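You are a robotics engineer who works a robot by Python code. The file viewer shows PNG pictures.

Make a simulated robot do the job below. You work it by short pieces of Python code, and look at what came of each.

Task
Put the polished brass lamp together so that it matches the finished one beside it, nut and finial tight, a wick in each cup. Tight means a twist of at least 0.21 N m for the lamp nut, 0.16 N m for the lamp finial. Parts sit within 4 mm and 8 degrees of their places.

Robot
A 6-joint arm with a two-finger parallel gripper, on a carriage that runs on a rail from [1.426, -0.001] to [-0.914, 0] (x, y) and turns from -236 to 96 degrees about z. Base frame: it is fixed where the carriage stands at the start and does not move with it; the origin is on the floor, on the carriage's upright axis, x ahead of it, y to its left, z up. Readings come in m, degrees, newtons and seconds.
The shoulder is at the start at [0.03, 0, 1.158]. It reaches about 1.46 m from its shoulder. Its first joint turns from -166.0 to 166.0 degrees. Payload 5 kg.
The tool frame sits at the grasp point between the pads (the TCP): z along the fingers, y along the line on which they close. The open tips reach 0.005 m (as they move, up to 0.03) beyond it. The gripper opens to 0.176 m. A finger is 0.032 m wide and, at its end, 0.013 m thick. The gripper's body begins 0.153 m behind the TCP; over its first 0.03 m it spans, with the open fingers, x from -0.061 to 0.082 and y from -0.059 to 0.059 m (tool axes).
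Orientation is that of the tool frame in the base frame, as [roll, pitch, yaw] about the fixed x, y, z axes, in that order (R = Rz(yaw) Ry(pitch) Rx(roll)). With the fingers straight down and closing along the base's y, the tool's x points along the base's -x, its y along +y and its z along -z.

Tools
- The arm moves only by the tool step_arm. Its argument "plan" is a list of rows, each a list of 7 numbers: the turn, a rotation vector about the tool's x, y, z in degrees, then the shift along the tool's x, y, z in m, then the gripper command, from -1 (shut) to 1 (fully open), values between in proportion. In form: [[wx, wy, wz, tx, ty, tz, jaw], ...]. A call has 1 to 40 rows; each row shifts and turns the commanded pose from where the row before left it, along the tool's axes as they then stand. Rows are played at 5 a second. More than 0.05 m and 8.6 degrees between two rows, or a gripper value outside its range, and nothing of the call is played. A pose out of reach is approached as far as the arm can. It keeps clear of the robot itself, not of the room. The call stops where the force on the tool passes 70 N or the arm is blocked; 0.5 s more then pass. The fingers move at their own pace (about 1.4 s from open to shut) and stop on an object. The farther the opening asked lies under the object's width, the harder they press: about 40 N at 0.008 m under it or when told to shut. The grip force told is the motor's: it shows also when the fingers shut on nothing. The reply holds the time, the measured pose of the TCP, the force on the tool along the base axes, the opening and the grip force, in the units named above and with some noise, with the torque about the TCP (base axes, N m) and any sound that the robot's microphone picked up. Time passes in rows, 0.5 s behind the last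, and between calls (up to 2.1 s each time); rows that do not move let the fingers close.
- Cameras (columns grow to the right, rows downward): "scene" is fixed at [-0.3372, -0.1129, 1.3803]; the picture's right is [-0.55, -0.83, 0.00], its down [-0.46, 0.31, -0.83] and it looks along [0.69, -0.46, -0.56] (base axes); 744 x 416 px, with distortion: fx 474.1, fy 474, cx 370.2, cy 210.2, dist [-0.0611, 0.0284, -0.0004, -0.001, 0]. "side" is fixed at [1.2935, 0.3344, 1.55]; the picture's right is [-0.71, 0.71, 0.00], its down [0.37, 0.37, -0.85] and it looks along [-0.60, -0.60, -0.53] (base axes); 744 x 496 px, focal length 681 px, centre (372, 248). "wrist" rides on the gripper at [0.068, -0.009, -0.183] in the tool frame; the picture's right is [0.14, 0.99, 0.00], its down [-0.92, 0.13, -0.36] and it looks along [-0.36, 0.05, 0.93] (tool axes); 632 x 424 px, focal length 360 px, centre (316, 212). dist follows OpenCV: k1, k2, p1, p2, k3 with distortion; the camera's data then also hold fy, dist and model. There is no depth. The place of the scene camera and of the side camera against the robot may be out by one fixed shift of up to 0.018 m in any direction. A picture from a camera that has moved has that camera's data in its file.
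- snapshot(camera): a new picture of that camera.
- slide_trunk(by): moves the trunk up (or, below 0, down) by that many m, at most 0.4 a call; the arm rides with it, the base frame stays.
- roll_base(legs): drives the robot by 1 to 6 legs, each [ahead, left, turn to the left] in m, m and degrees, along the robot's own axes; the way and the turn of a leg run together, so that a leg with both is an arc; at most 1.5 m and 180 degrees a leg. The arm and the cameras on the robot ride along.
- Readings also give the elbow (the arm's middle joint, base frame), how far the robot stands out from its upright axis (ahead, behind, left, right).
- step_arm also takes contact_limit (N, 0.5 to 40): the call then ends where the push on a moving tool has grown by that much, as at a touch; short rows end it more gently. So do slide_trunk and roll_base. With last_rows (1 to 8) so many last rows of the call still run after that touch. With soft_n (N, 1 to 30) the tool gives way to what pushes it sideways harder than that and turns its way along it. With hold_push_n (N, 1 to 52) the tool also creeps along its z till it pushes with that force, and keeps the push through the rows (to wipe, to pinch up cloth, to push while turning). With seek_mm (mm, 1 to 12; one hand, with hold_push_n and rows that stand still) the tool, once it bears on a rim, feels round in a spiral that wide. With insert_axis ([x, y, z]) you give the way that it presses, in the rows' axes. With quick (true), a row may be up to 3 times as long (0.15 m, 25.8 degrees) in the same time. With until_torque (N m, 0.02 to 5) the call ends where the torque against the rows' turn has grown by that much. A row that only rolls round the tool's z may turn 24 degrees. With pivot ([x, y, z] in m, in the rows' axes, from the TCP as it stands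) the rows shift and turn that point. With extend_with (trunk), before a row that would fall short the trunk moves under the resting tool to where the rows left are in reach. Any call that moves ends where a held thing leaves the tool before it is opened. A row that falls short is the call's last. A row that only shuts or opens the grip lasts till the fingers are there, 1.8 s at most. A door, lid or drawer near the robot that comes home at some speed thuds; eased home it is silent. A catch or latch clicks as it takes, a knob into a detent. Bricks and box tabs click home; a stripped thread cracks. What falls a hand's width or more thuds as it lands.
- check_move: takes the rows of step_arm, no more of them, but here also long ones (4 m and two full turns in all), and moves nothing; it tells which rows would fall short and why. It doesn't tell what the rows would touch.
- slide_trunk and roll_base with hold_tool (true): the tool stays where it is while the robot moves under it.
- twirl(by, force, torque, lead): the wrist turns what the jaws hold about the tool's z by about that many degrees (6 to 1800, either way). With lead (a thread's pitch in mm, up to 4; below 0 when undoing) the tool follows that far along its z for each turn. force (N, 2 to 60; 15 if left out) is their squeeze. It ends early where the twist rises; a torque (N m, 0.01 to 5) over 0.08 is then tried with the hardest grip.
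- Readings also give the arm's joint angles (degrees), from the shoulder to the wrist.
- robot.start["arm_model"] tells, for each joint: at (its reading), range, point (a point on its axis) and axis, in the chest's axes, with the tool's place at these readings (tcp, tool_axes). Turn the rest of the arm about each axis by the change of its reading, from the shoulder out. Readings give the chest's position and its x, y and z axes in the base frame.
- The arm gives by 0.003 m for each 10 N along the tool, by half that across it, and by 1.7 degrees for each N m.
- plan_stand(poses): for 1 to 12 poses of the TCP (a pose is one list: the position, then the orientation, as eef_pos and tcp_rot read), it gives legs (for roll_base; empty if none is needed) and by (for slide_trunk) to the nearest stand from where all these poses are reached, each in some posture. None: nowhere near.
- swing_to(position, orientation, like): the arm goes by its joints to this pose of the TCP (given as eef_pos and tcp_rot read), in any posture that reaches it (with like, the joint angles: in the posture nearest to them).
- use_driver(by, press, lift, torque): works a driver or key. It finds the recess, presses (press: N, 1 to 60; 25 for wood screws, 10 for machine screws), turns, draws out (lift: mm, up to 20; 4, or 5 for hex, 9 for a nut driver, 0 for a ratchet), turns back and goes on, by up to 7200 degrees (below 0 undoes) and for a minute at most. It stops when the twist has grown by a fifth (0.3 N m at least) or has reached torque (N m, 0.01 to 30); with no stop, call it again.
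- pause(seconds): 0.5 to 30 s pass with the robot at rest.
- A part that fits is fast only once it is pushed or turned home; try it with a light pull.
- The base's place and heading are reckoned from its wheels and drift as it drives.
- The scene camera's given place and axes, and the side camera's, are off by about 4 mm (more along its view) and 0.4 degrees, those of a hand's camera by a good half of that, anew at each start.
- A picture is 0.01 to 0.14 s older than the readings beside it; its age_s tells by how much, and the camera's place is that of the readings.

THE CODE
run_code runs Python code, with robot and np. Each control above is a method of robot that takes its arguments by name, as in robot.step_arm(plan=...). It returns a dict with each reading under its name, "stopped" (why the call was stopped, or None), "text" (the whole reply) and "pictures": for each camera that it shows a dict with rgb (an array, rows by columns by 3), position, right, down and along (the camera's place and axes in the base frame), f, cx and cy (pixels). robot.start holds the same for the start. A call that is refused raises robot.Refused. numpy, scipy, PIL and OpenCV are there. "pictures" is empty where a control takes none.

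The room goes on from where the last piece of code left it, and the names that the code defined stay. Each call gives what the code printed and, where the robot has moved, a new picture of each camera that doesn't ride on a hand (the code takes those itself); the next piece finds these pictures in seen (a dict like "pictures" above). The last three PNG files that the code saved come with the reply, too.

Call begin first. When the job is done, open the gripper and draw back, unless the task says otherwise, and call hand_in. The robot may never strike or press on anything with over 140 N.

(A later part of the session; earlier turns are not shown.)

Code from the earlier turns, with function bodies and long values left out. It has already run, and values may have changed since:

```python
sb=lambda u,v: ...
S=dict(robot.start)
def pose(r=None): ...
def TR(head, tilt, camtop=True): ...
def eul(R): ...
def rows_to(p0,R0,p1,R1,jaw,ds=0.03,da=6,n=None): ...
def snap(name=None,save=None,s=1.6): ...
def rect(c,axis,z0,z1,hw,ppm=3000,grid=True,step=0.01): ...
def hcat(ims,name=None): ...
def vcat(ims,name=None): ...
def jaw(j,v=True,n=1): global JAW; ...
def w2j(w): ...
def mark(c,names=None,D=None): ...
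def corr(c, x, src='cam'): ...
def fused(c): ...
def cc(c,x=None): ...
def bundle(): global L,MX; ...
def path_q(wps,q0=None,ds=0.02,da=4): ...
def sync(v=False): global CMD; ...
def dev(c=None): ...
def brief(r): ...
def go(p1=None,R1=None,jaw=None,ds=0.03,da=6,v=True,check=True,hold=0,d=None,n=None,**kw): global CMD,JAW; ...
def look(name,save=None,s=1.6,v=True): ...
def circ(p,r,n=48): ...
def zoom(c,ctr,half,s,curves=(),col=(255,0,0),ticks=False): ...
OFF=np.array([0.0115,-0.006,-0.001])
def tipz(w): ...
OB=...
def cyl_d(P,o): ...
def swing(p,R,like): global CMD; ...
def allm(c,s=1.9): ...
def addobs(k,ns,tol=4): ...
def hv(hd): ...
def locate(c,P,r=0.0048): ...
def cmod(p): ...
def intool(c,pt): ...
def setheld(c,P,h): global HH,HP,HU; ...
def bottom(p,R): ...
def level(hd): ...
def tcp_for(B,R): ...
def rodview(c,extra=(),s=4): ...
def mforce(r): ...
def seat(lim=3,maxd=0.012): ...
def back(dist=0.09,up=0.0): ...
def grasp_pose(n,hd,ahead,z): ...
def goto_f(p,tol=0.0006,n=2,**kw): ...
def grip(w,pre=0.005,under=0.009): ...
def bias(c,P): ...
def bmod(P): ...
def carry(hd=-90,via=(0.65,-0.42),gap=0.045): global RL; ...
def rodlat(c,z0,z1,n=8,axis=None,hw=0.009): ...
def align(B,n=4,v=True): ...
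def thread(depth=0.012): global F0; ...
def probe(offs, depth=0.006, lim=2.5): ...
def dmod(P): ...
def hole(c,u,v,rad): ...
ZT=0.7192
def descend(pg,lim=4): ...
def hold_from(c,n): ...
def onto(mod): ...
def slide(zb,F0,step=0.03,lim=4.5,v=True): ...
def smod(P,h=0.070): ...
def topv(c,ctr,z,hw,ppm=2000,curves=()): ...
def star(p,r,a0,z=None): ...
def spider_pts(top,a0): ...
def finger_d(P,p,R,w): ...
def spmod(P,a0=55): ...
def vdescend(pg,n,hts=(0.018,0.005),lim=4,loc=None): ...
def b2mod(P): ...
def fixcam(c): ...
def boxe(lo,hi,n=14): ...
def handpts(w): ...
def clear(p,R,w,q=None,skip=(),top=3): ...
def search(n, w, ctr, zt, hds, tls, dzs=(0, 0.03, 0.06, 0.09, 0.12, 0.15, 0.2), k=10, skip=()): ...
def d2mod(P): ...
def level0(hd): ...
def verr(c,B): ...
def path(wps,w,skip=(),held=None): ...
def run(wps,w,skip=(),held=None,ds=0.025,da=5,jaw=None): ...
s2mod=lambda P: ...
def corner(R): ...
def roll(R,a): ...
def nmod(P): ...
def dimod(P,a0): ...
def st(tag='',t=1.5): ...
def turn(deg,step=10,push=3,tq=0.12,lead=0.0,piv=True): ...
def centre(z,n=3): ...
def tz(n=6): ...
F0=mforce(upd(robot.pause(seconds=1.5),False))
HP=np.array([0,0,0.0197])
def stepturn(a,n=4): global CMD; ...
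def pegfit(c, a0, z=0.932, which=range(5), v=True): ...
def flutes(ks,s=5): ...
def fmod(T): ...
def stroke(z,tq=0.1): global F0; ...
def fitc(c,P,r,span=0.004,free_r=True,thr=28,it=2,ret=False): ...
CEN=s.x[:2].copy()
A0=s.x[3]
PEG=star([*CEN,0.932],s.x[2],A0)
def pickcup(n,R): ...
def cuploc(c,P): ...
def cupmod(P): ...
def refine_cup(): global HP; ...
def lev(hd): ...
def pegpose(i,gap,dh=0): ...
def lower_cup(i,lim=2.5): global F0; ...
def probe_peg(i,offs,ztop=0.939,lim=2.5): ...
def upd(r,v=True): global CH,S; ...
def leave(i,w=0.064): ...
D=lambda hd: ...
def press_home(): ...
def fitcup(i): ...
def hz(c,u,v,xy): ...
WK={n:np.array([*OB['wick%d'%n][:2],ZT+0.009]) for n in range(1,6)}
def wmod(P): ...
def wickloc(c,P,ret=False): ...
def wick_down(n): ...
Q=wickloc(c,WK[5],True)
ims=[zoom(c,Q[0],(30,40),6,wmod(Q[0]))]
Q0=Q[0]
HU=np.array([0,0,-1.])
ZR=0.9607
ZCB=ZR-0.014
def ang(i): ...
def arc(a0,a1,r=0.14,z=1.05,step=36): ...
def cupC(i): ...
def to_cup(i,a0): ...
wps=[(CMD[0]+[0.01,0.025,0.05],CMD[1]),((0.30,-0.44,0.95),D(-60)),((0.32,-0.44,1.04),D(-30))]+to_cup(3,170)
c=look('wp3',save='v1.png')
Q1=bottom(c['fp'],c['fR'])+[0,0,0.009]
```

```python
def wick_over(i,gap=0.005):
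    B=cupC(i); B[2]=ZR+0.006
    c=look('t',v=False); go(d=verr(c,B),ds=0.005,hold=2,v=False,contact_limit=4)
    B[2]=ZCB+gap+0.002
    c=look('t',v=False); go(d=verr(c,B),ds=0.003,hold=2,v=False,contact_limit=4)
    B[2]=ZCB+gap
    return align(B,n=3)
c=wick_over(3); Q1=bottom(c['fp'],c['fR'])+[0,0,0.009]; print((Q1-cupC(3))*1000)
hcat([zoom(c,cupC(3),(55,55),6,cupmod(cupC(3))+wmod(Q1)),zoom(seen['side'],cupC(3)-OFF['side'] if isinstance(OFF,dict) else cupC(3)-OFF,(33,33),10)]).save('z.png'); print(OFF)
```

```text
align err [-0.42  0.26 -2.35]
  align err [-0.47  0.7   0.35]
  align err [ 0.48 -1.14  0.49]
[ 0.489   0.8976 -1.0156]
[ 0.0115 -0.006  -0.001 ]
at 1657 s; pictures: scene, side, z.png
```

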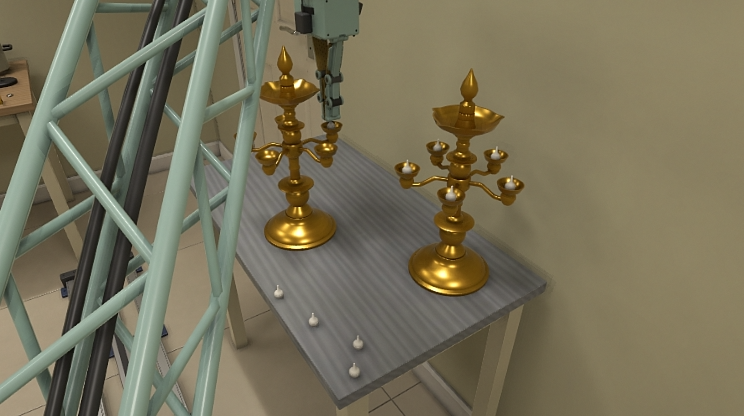

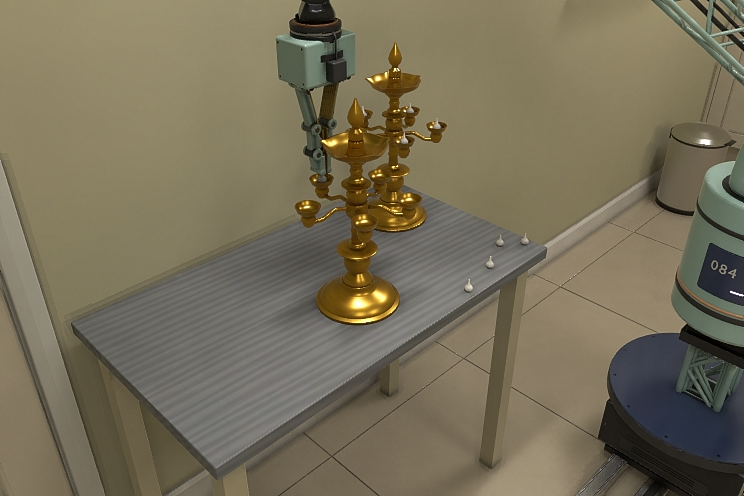

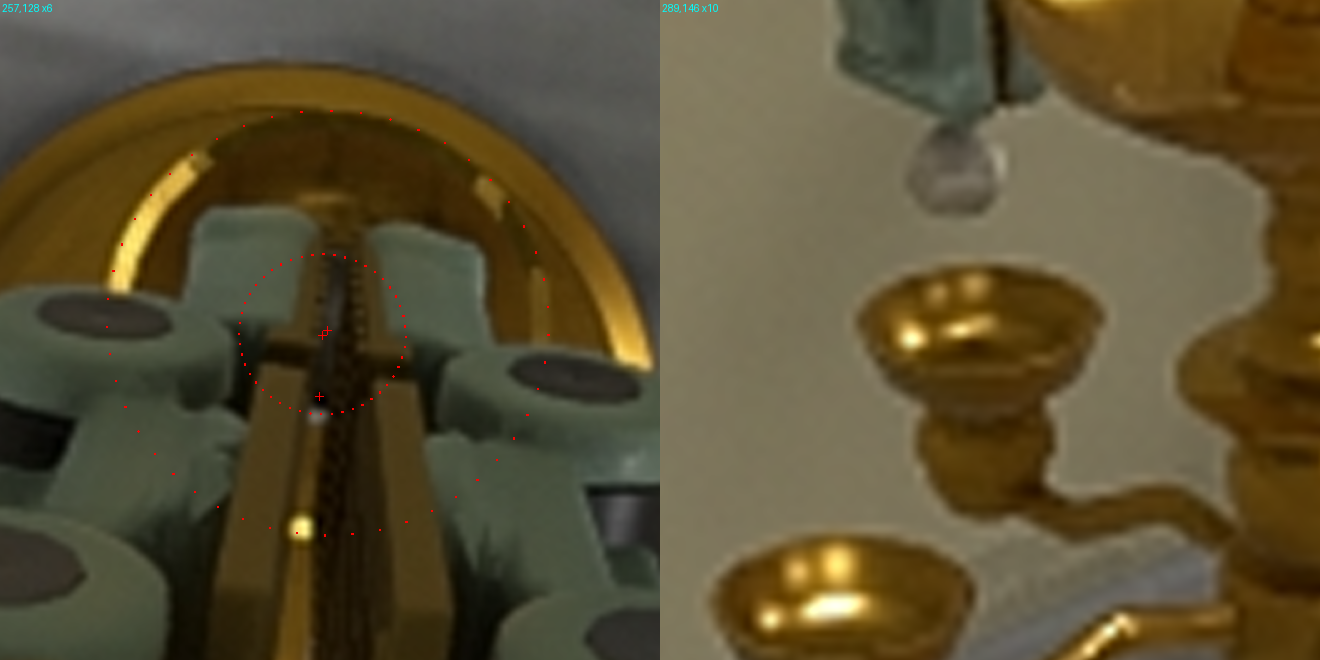

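```python
def wick_touch(i,thr=1.0,zmin=ZCB-0.0035):
    global F0
    F0=mforce(upd(robot.pause(seconds=2),False)); C=cupC(i)
    for k in range(24):
        c=look('t',v=False); b=bottom(c['fp'],c['fR']); e=(C-b)[:2]
        lat=np.clip(e*0.3,-3e-4,3e-4)*(np.linalg.norm(e)>0.0007)
        go(d=[*lat,-0.0012 if b[2]>ZCB+0.003 else -0.0005],v=False,check=False)
        F=mforce(upd(robot.pause(seconds=1.2),False))-F0; c=look('t',v=False); b=bottom(c['fp'],c['fR'])
        print('  ',((b-[C[0],C[1],ZCB])*1000).round(1),F.round(1))
        if F[2]>thr or b[2]<zmin: break
    return b,F
b,F=wick_touch(3)
```

```text
[0.5 0.8 4.2] [-0.2  0.2  0.2]
   [-0.2  0.2  2.8] [-0.1  0.4  0.1]
   [-0.9  0.4  1.6] [ 0.1  0.3 -0.1]
   [-0.9  0.4  1.6] [ 0.2  0.2 -0.1]
   [ 0.9 -0.7  1.6] [0.  0.2 0.1]
   [-0.4 -0.6 -0.2] [-0.   0.3  0.7]
   [-0.4 -0.6 -0.2] [0.  0.1 2.5]
at 1670 s; pictures: scene, side
```

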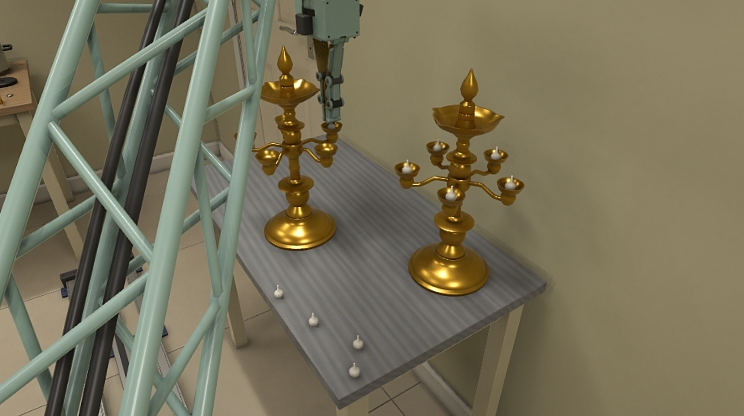

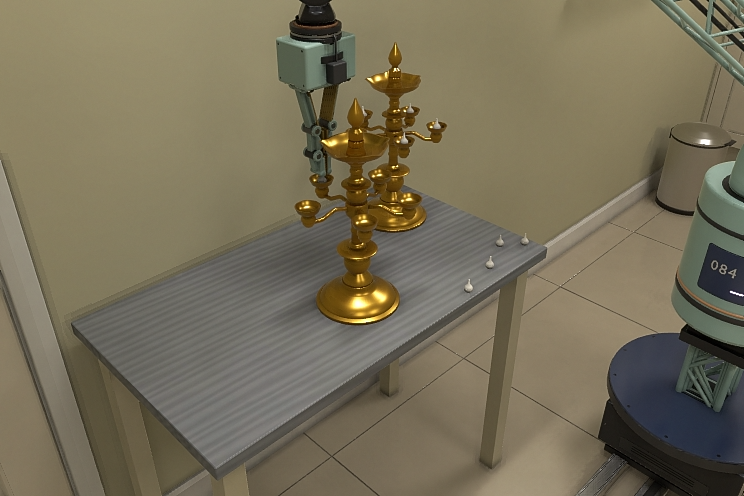

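```python
def wick_release(i):
    go(d=[0,0,0.0004],v=False,check=False,hold=2)
    jaw(w2j(0.010),n=3,v=False); jaw(w2j(0.03),n=3,v=False)
    W=cupC(i); W[2]=ZCB+0.009
    c=look('wr',v=False); ims=[zoom(c,W,(50,50),6,[circ(cupC(i),0.0237)]+wmod(W))]
    r=go(d=[0,0,0.02]+hv(ang(i))*0.003,ds=0.004,contact_limit=4,v=False); assert not r['stopped']
    go(d=[0,0,0.012]+hv(ang(i))*0.02,ds=0.008,v=False,hold=2); jaw(w2j(0.05),n=3,v=False)
    c=look('wr%d'%i,v=False); ims.append(zoom(c,W,(50,50),6,[circ(cupC(i),0.0237)]+wmod(W)))
    OB['mywick%d'%i]=(*PEG[i][:2],0.009,0.95,0.978)
    return ims
hcat(wick_release(3)).save('z.png')
```

```text
at 1678 s; pictures: scene, side, z.png
```

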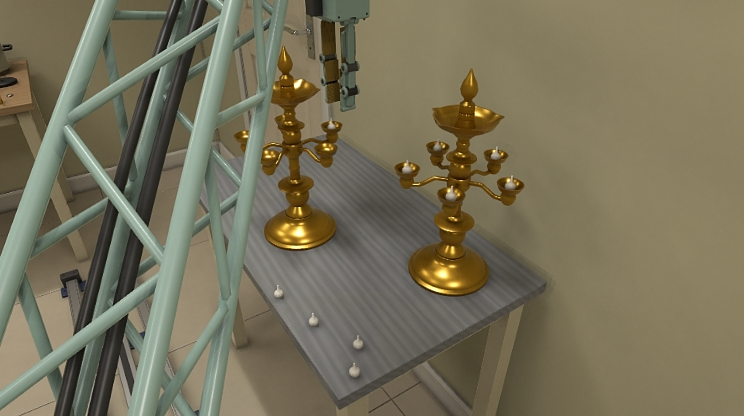

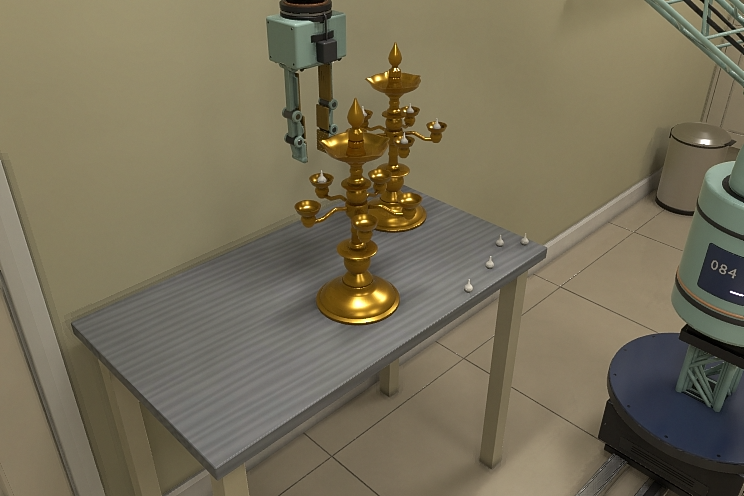

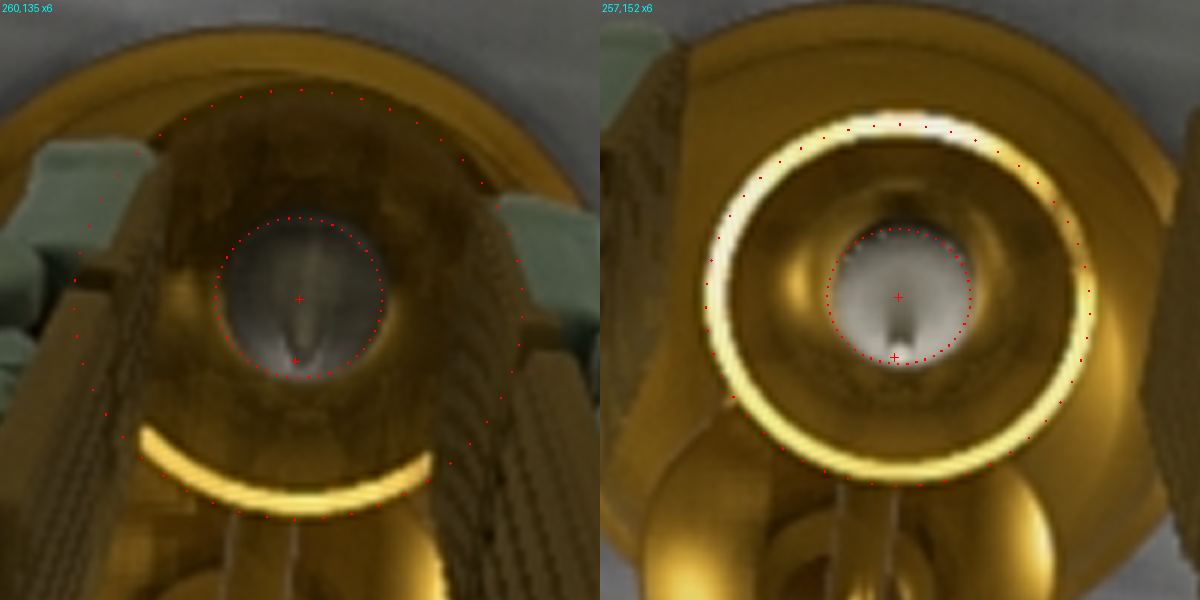

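```python
sync()
def hover_wick(n,pre,hd):
    R=D(hd)
    run(pre+[((*WK[n][:2],0.88),R),((*WK[n][:2],0.80),R)],0.05,ds=0.025,da=5,jaw=w2j(0.03))
    c=look('wh%d'%n,save='v1.png',s=1.0); Q=wickloc(c,WK[n],True); print(Q,(Q[0]-WK[n])*1000); WK[n]=Q[0]
    zoom(c,WK[n],(35,35),8,wmod(WK[n])).save('z.png')
hover_wick(1,arc(ang(3),170)+[((0.33,-0.38,1.02),D(-30))],-35)
```

```text
wp [ 0.5282 -0.6295  1.05  ] [  38.9   50.6    0.    49.4    0.    80.  -129.4] True min q6 77.9 max dq 2.8 ('mywick3', 38)
  wp [ 0.4507 -0.6069  1.05  ] [ 40.8  42.    0.   67.1   0.   70.9 -97.8] True min q6 70.9 max dq 3.6 ('mywick3', 44)
  wp [ 0.3985 -0.5453  1.05  ] [ 40.   34.6   0.   81.7   0.   63.7 -63.5] True min q6 63.7 max dq 3.9 ('mydish', 48)
  wp [ 0.389  -0.4652  1.05  ] [ 36.   29.9   0.   90.6   0.   59.5 -26. ] True min q6 59.5 max dq 4.2 ('mydish', 48)
  wp [ 0.33 -0.38  1.02] [ 33.1  23.8   0.  105.9   0.   50.4  -3.1] True min q6 50.4 max dq 2.9 ('mycup2', 60)
  wp [ 0.3421 -0.3503  0.88  ] [ 30.5  31.7   0.  113.    0.   35.3   4.5] True min q6 35.3 max dq 1.6 ('mycup1', 87)
  wp [ 0.3421 -0.3503  0.8   ] [ 30.5  37.6   0.  115.    0.   27.5   4.5] True min q6 27.5 max dq 1.4 ('wick1', 27)
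   eef-cmd [ 1.   1.  -0.2] [ 0.02 -0.14 -0.4 ] fused-cmd [ 1.8  0.7 -0.1] [ 0.04 -0.07 -0.42] q [30.4, 37.7, 0.0, 114.8, 0.2, 27.5, 4.8]
(array([ 0.3427, -0.3512,  0.7282]), np.float64(8.814394527595809), 60, np.float64(0.16619369033245857)) [ 0.598  -0.8892  0.    ]
at 1688 s; pictures: scene, side, v1.png, z.png
```

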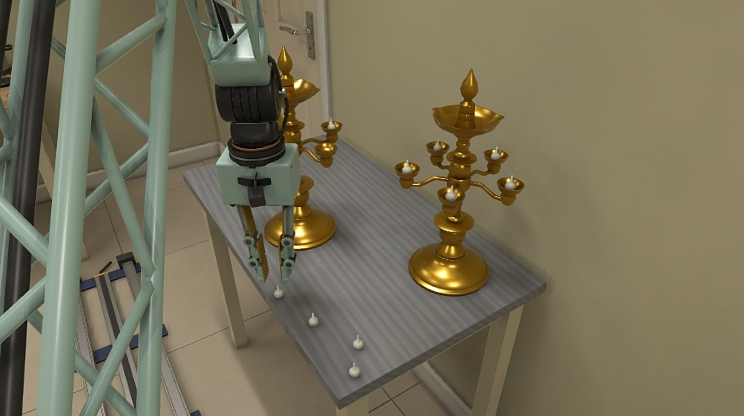

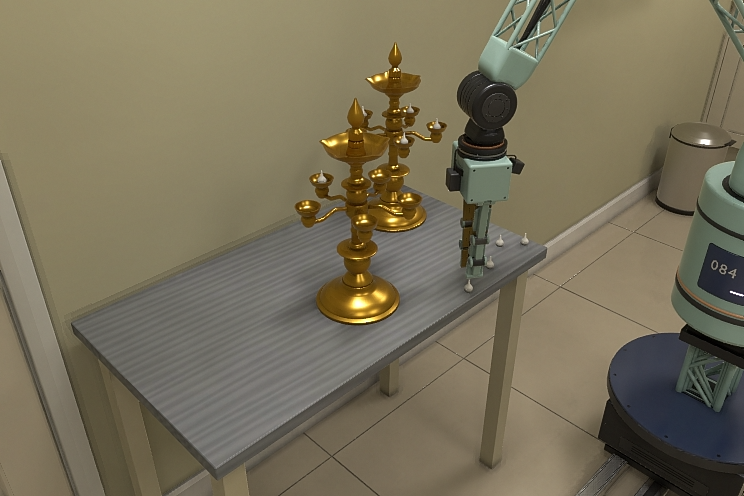

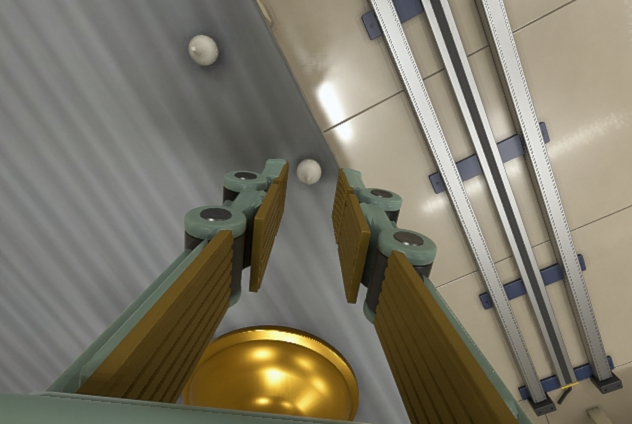

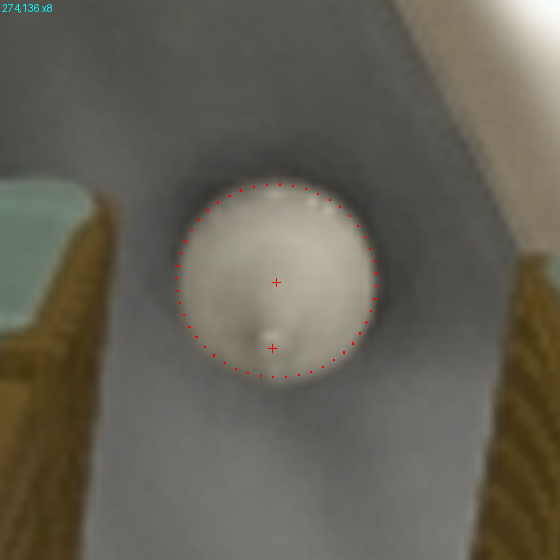

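```python
def pick_wick(n):
    global HU
    c=wick_down(n)
    for k in range(4):
        c=look('t',v=False); Q=wickloc(c,WK[n],True); t=c['fR'].T@(Q[0]-c['fp']); print('in tool',(t*1000).round(2),Q[1:])
        if abs(t[1])<0.0006 and abs(t[0])<0.002 and abs(t[2]-0.0419)<0.0011: break
        e=c['fR']@(t-[0,0,0.0419]); go(d=e*0.7,v=False,check=False,hold=3)
    assert abs(t[1])<0.0012 and abs(t[2]-0.0419)<0.002
    Q0=Q[0]; ims=[zoom(c,Q0,(30,40),6,wmod(Q0))]
    jaw(w2j(0.018),n=2,v=False); jaw(w2j(0.009),n=2,v=False); c=look('wk2',v=False); ims.append(zoom(c,Q0,(30,40),6,wmod(Q0)))
    jaw(w2j(0.0005),n=4); c=look('wk3',v=False); ims.append(zoom(c,Q0,(30,40),6,wmod(Q0)))
    setheld(c,np.array([*Q0[:2],ZT+0.03]),0.03); HP[1]=0; HU=np.array([0,0,-1.]); print(HP)
    go(d=[0,0,0.012],ds=0.003,hold=3); c=look('wk4',v=False); Q1=bottom(c['fp'],c['fR'])+[0,0,0.009]; ims.append(zoom(c,Q1,(30,40),6,wmod(Q1)))
    hcat(ims).save('z.png'); del OB['wick%d'%n]
pick_wick(1)
```

```text
at [0.7127 0.3675 0.603 ] 
in tool [ 0.41 -0.75 42.5 ] (np.float64(8.830618681639304), 44, np.float64(0.17202025792975562))
in tool [-0.22  0.08 42.2 ] (np.float64(8.862413569235962), 50, np.float64(0.23550557962848284))
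t 1697.1 p [0.3413, -0.3502, 0.7705] rot [179.9, 0.1, 144.6] F [1.0, -0.8, -0.8] T [0.03, -0.04, -0.03] open 0.0027 grip 33.2 stop None
   > mean force: [0.1, 0.02, -0.06]
   > stops so far: 1, the hardest at 94 N
[-0.0003  0.      0.0212]
t 1698.8 p [0.3413, -0.3508, 0.7816] rot [179.9, 0.1, 144.6] F [-0.2, -0.7, 0.1] T [0.03, -0.01, -0.02] open 0.0027 grip 33.2 stop None
   > mean force: [-0.08, 0.19, 0.15]
   > stops so far: 1, the hardest at 94 N
at 1699 s; pictures: scene, side, z.png
```

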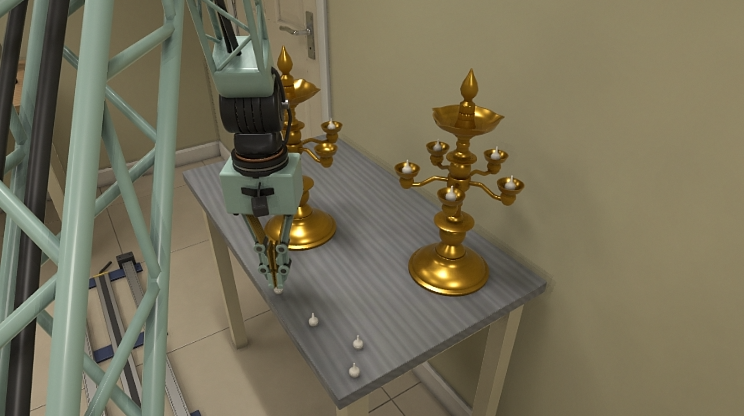

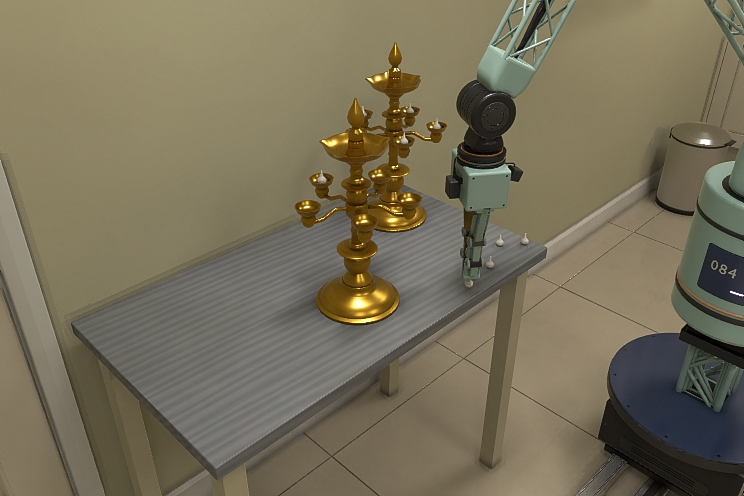

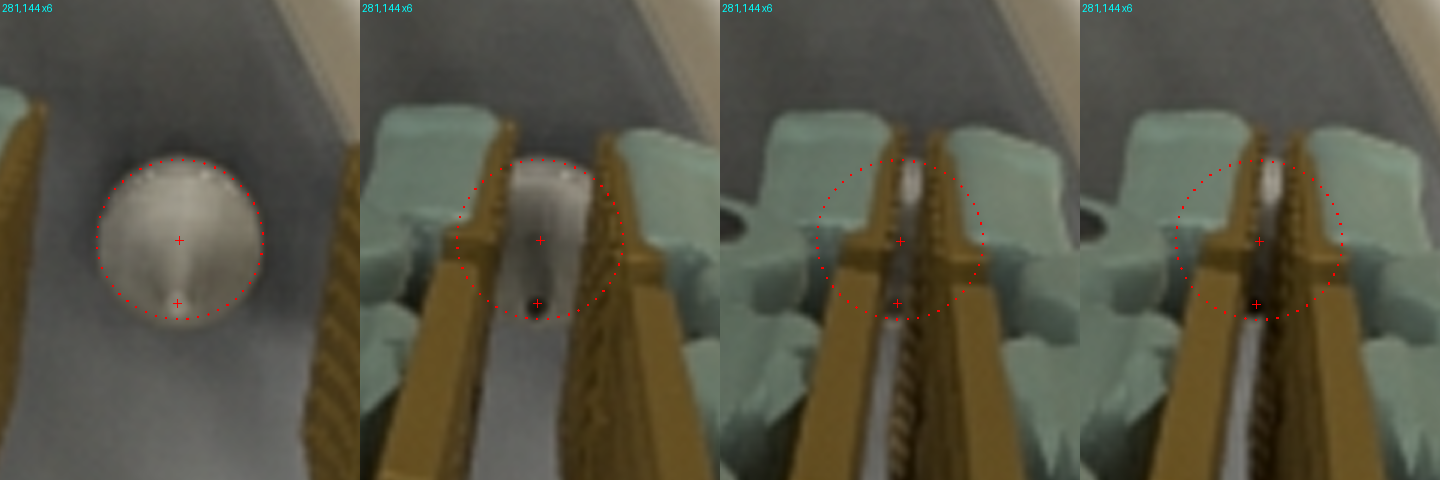

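```python
def show_over(i):
    c=look('wo',v=False); Q1=bottom(c['fp'],c['fR'])+[0,0,0.009]; print((Q1-cupC(i))*1000,S['opening'])
    zoom(c,cupC(i),(55,55),6,cupmod(cupC(i))+wmod(Q1)).save('z.png')
wps=[(CMD[0]+[0,0,0.1],CMD[1]),((0.36,-0.34,1.03),D(-50))]+to_cup(4,120)
run(wps,0.004,held=0.009,ds=0.02,da=5)
wick_over(4); show_over(4)
```

```text
wp [ 0.3388 -0.3518  0.8823] [ 30.8  31.5   0.  113.1   0.   35.4   4.2] True min q6 27.0 max dq 1.5 ('mycup1', 51)
  wp [ 0.36 -0.34  1.03] [ 29.   23.7   0.  104.6   0.   51.7  21. ] True min q6 37.0 max dq 1.7 ('mycup1', 85)
  wp [ 0.4569 -0.3682  1.05  ] [27.4 30.4  0.  89.6  0.  60.  32.6] True min q6 52.8 max dq 2.3 ('held-mycup1', 38)
  wp [ 0.5376 -0.3499  1.05  ] [23.9 35.9  0.  79.2  0.  64.9 70.5] True min q6 60.5 max dq 4.3 ('held-mycup1', 38)
  wp [ 0.6145 -0.3803  1.05  ] [ 23.7  43.9   0.   63.3   0.   72.8 105.1] True min q6 65.7 max dq 3.9 ('held-mycup0', 37)
  wp [ 0.6609 -0.4488  1.05  ] [ 26.2  52.7   0.   44.8   0.   82.5 137. ] True min q6 73.7 max dq 3.6 ('held-mycup0', 38)
  wp [ 0.6604 -0.5316  1.05  ] [ 30.2  60.1   0.   28.4   0.   91.4 167.3] True min q6 83.2 max dq 3.4 ('held-mycup4', 37)
  wp [ 0.6323 -0.5227  1.0339] [ 30.6  54.3   0.   43.3   0.   82.4 166.9] True min q6 82.4 max dq 6.0 ('held-mycup4', 21)
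  align err [ 0.27 -1.61 -1.4 ]
  align err [ 0.21 -0.06  0.57]
[-0.2108  0.0645 -0.5704] 0.0027
at 1717 s; pictures: scene, side, z.png
```

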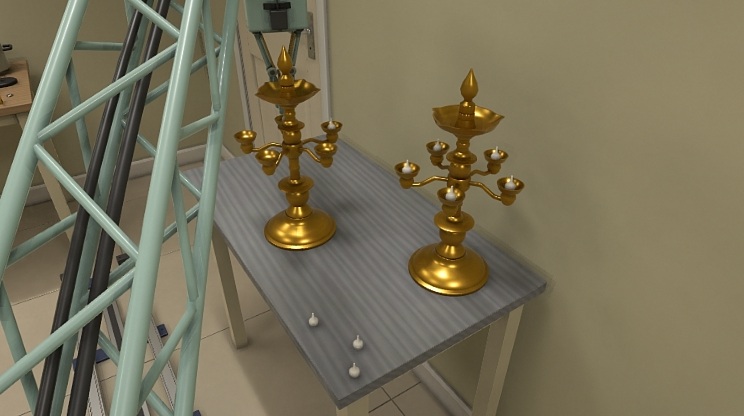

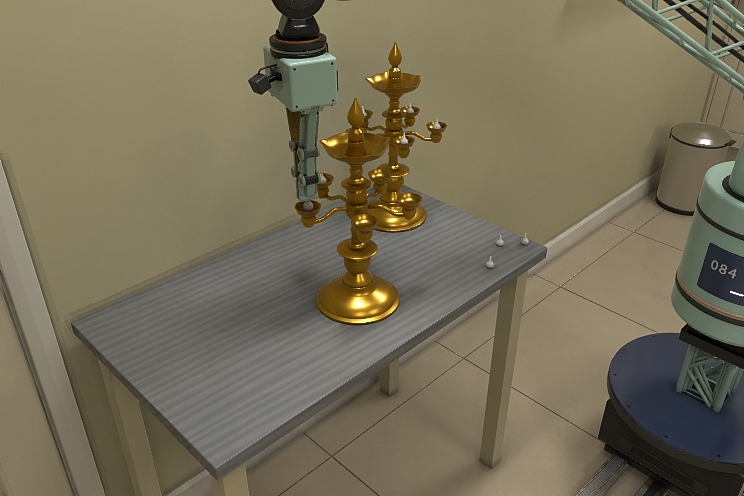

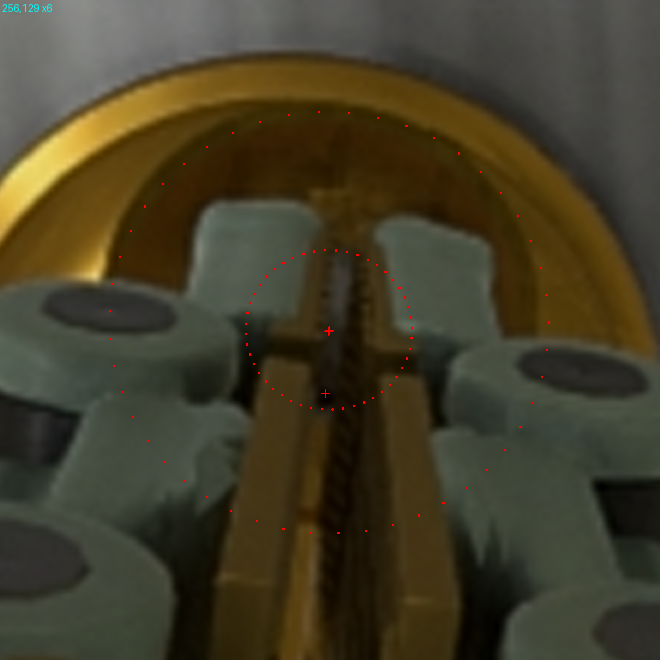

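```python
def set_wick(i):
    b,F=wick_touch(i); assert F[2]>0.9 and abs(b[2]-ZCB)<0.003
    hcat(wick_release(i)).save('z.png')
set_wick(4)
```

```text
[-1.6 -1.   4.2] [-0.   0.   0.1]
   [ 0.2 -0.3  3.2] [ 0.1 -0.   0.2]
   [-0.2 -0.1  2.2] [ 0.3  0.1 -0.1]
   [-0.5 -0.6  1.8] [-0.2 -0.   0.1]
   [-0.7 -0.6  0.3] [ 0.  0. -0.]
   [-0.7 -0.6  0.3] [0.2 0.  2.3]
at 1736 s; pictures: scene, side, z.png
```

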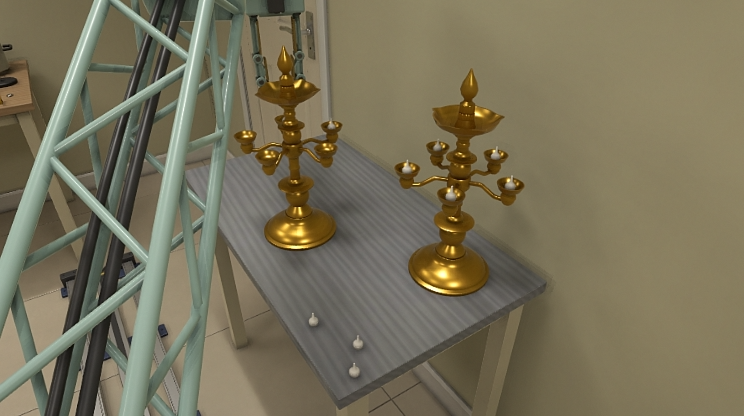

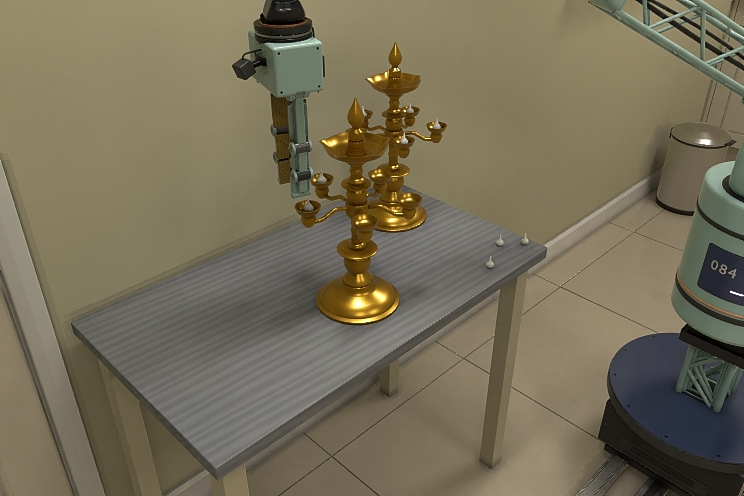

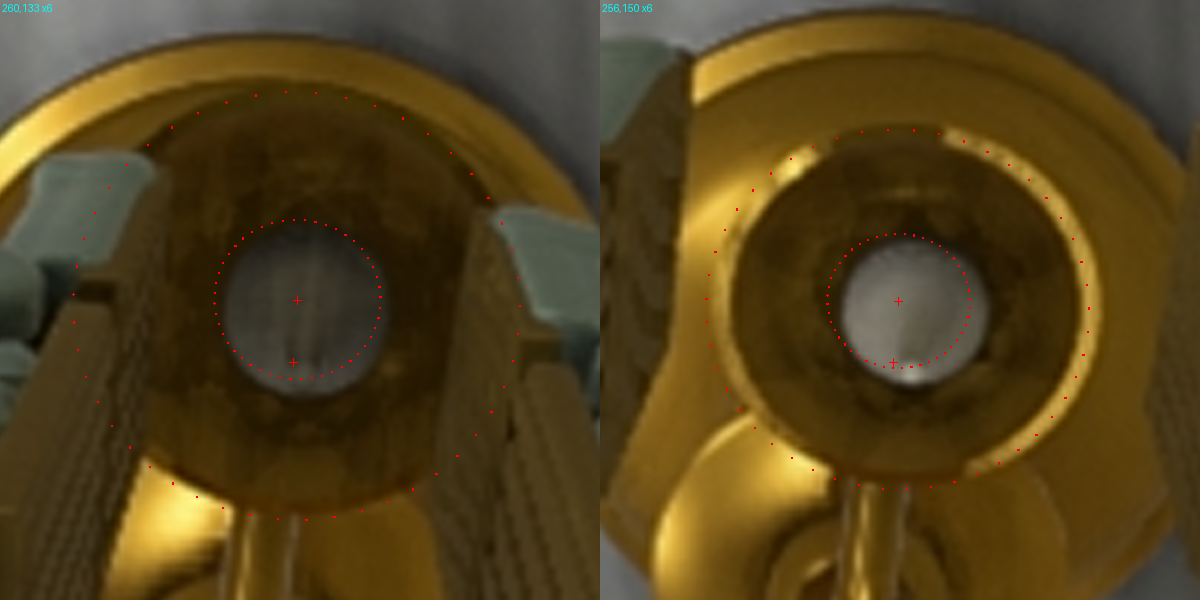

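```python
sync()
hover_wick(2,arc(ang(4),120)+[((0.30,-0.35,1.02),D(-45))],-40)
```

```text
wp [ 0.6604 -0.5316  1.05  ] [ 30.2  60.1   0.   28.4   0.   91.4 167.3] True min q6 87.5 max dq 6.2 ('mywick4', 38)
  wp [ 0.6609 -0.4488  1.05  ] [ 26.2  52.7   0.   44.8   0.   82.5 137. ] True min q6 82.5 max dq 3.4 ('mywick4', 44)
  wp [ 0.6145 -0.3803  1.05  ] [ 23.7  43.9   0.   63.3   0.   72.8 105.1] True min q6 72.8 max dq 3.6 ('mydish', 49)
  wp [ 0.5376 -0.3499  1.05  ] [23.9 35.9  0.  79.2  0.  64.9 70.5] True min q6 64.9 max dq 3.9 ('mydish', 49)
  wp [ 0.4569 -0.3682  1.05  ] [27.4 30.4  0.  89.6  0.  60.  32.6] True min q6 60.0 max dq 4.3 ('mydish', 49)
  wp [ 0.3  -0.35  1.02] [ 32.4  20.8   0.  111.1   0.   48.1  12.6] True min q6 48.1 max dq 2.2 ('mycup1', 57)
  wp [ 0.2389 -0.3726  0.88  ] [ 37.2  27.5   0.  122.4   0.   30.1   2.8] True min q6 30.1 max dq 1.7 ('wick2', 103)
  wp [ 0.2389 -0.3726  0.8   ] [ 37.2  34.1   0.  124.5  -0.   21.4   2.8] True min q6 21.4 max dq 1.5 ('wick2', 27)
   eef-cmd [0.2 2.5 0. ] [ 0.13  0.15 -0.  ] fused-cmd [ 1.   2.2 -0.4] [ 0.06  0.06 -0.  ] q [37.0, 34.3, 0.0, 124.4, 0.0, 21.4, 2.9]
(array([ 0.2392, -0.3723,  0.7282]), np.float64(8.857328987746516), 60, np.float64(0.19819417279615248)) [0.3533 0.3626 0.    ]
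at 1750 s; pictures: scene, side, v1.png, z.png
```

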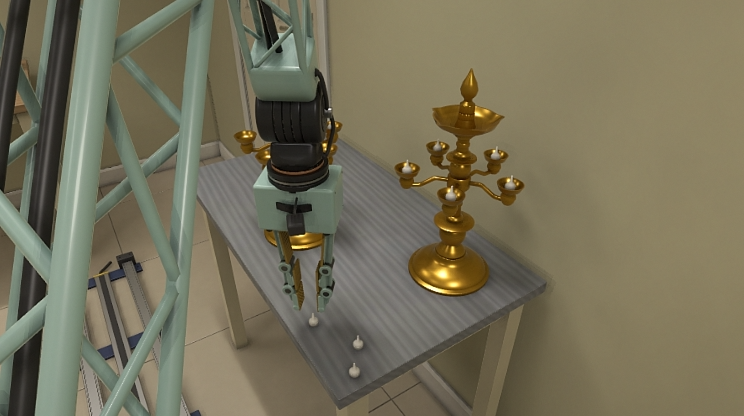

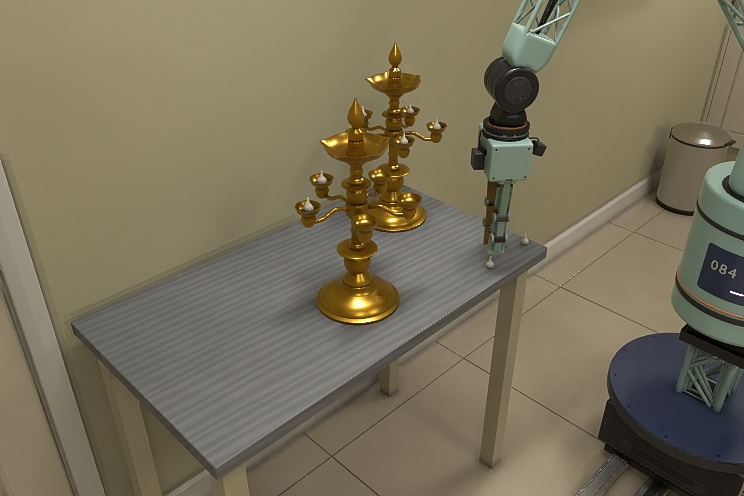

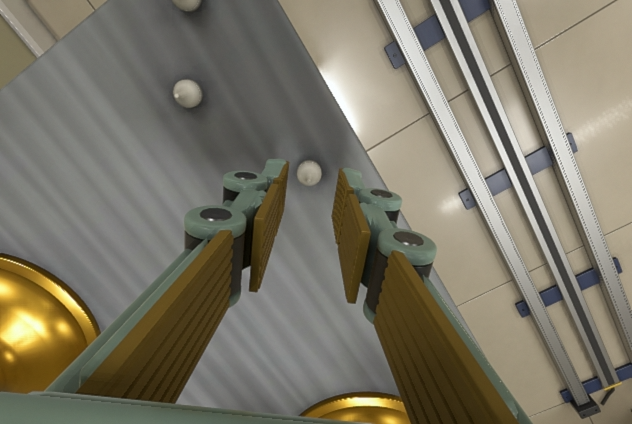

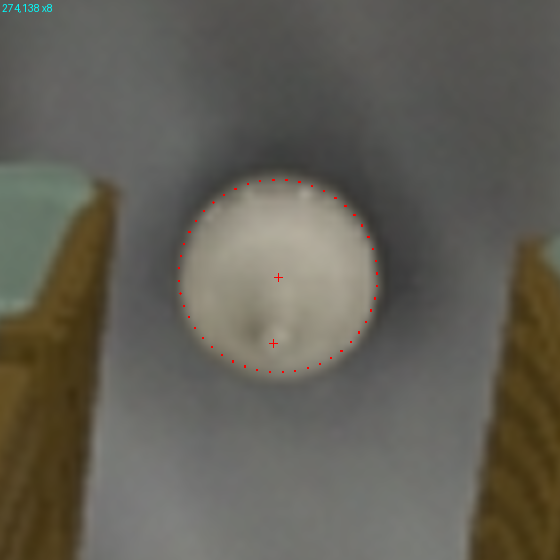

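```python
pick_wick(2)
```

```text
at [ 0.5723 -0.11   -1.0086] 
in tool [ 0.4  -0.27 40.89] (np.float64(8.894498744983022), 54, np.float64(0.22581317345567964))
t 1757.1 p [0.2391, -0.3723, 0.7696] rot [180.0, -0.1, 140.0] F [-0.2, -0.5, 0.3] T [-0.01, -0.03, -0.03] open 0.0029 grip 33.9 stop None
   > mean force: [-0.08, 0.1, -0.12]
   > stops so far: 1, the hardest at 94 N
[0.0004 0.     0.0199]
t 1758.8 p [0.2396, -0.371, 0.7828] rot [180.0, -0.1, 140.0] F [-0.5, -0.4, 0.2] T [-0.01, 0.01, 0.0] open 0.0029 grip 33.4 stop None
   > mean force: [0.19, -0.17, 0.22]
   > stops so far: 1, the hardest at 94 N
at 1759 s; pictures: scene, side, z.png
```

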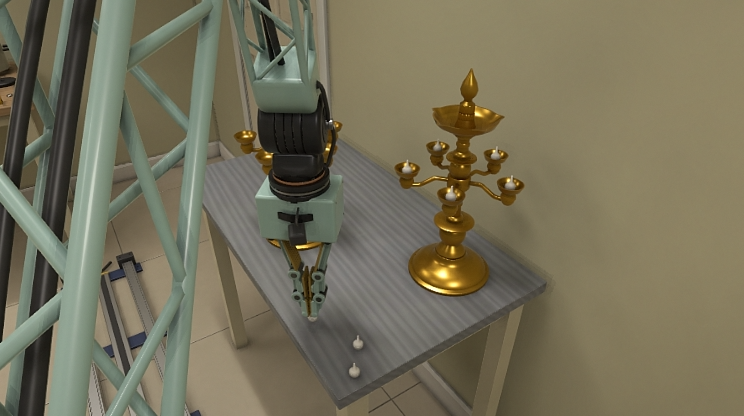

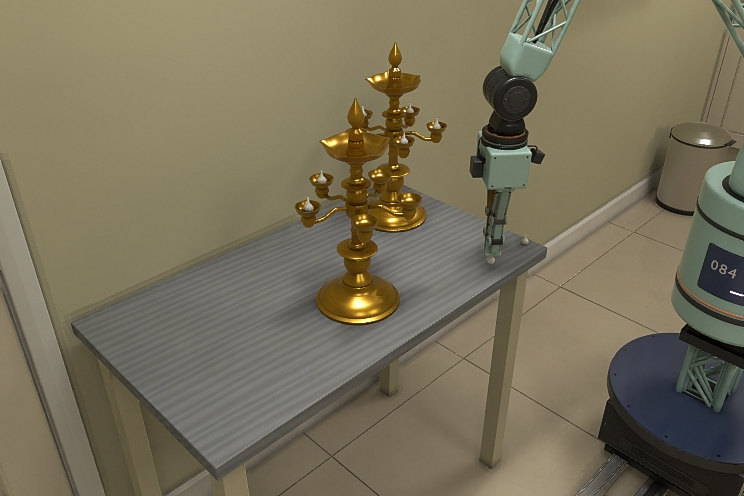

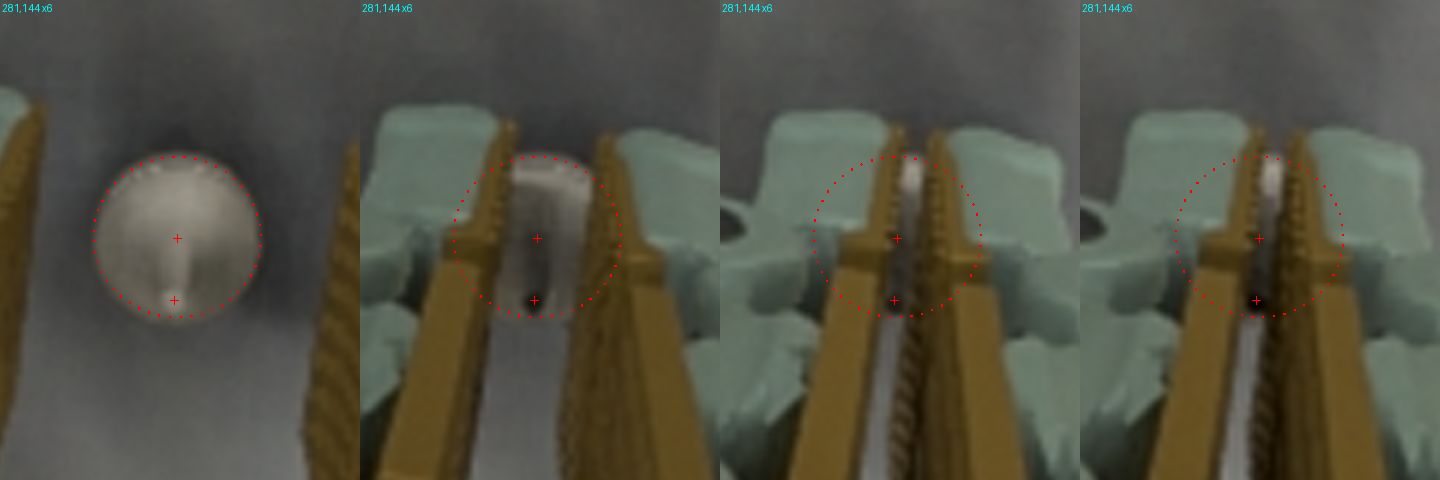

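```python
wps=[(CMD[0]+[0,0,0.1],CMD[1]),((0.34,-0.34,1.03),D(-50))]+to_cup(0,120)
run(wps,0.004,held=0.009,ds=0.02,da=5)
wick_over(0); show_over(0)
```

```text
wp [ 0.2381 -0.3739  0.8816] [ 37.3  27.4   0.  122.3   0.   30.3   2.7] True min q6 21.0 max dq 1.6 ('wick3', 66)
  wp [ 0.34 -0.34  1.03] [ 29.9  22.4   0.  106.9   0.   50.8  20.1] True min q6 31.9 max dq 1.6 ('mycup1', 108)
  wp [ 0.4569 -0.3682  1.05  ] [27.4 30.4  0.  89.6  0.  60.  32.6] True min q6 51.7 max dq 2.1 ('held-mycup1', 39)
  wp [ 0.5336 -0.3496  1.05  ] [24.  35.6  0.  79.8  0.  64.6 68.8] True min q6 60.4 max dq 4.1 ('held-mycup1', 40)
  wp [ 0.6082 -0.3755  1.05  ] [ 23.6  43.    0.   65.    0.   71.9 101.9] True min q6 65.3 max dq 3.7 ('held-mycup0', 39)
  wp [ 0.5906 -0.4001  1.0326] [ 25.4  42.9   0.   67.5   0.   69.6 100.1] True min q6 69.6 max dq 0.9 ('held-mycup0', 21)
  align err [ 0.43  0.86 -1.42]
  align err [-0.36  0.05 -1.93]
[ 0.3578 -0.0498  1.9258] 0.0029
at 1774 s; pictures: scene, side, z.png
```

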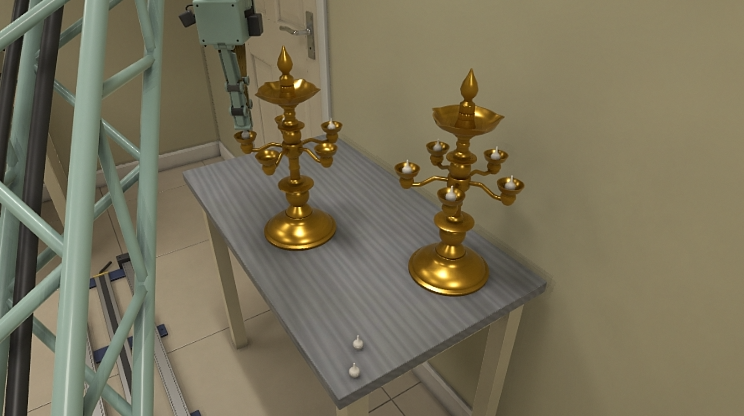

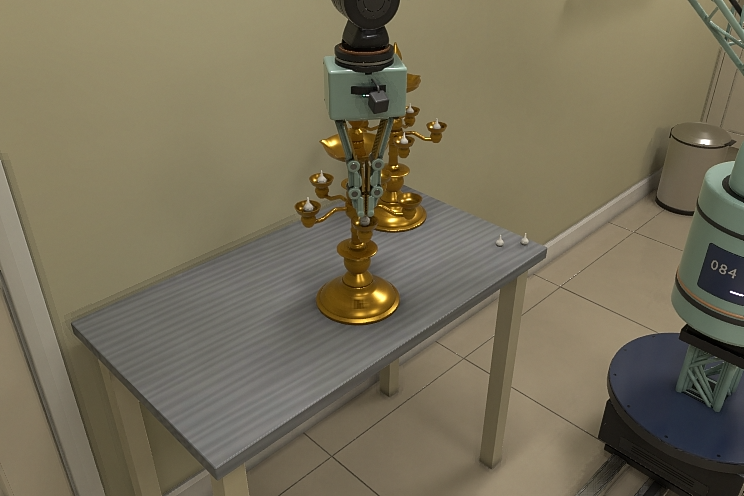

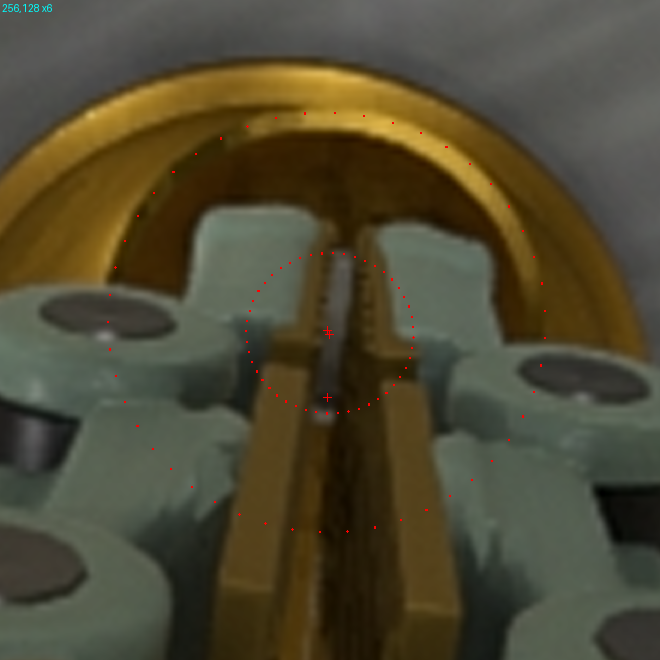

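```python
set_wick(0)
```

```text
[-0.3  0.7  4.5] [0.1 0.  0.4]
   [0.  0.  3.7] [-0.2 -0.5 -0. ]
   [ 0.9 -0.8  2.8] [-0.  -0.1 -0.1]
   [-0.4  0.1  1.4] [ 0.  -0.3  0.1]
   [-0.4  0.1  1.4] [-0.1 -0.2  0.2]
   [-0.5  0.1  1. ] [-0.4 -0.   1.7]
at 1792 s; pictures: scene, side, z.png
```

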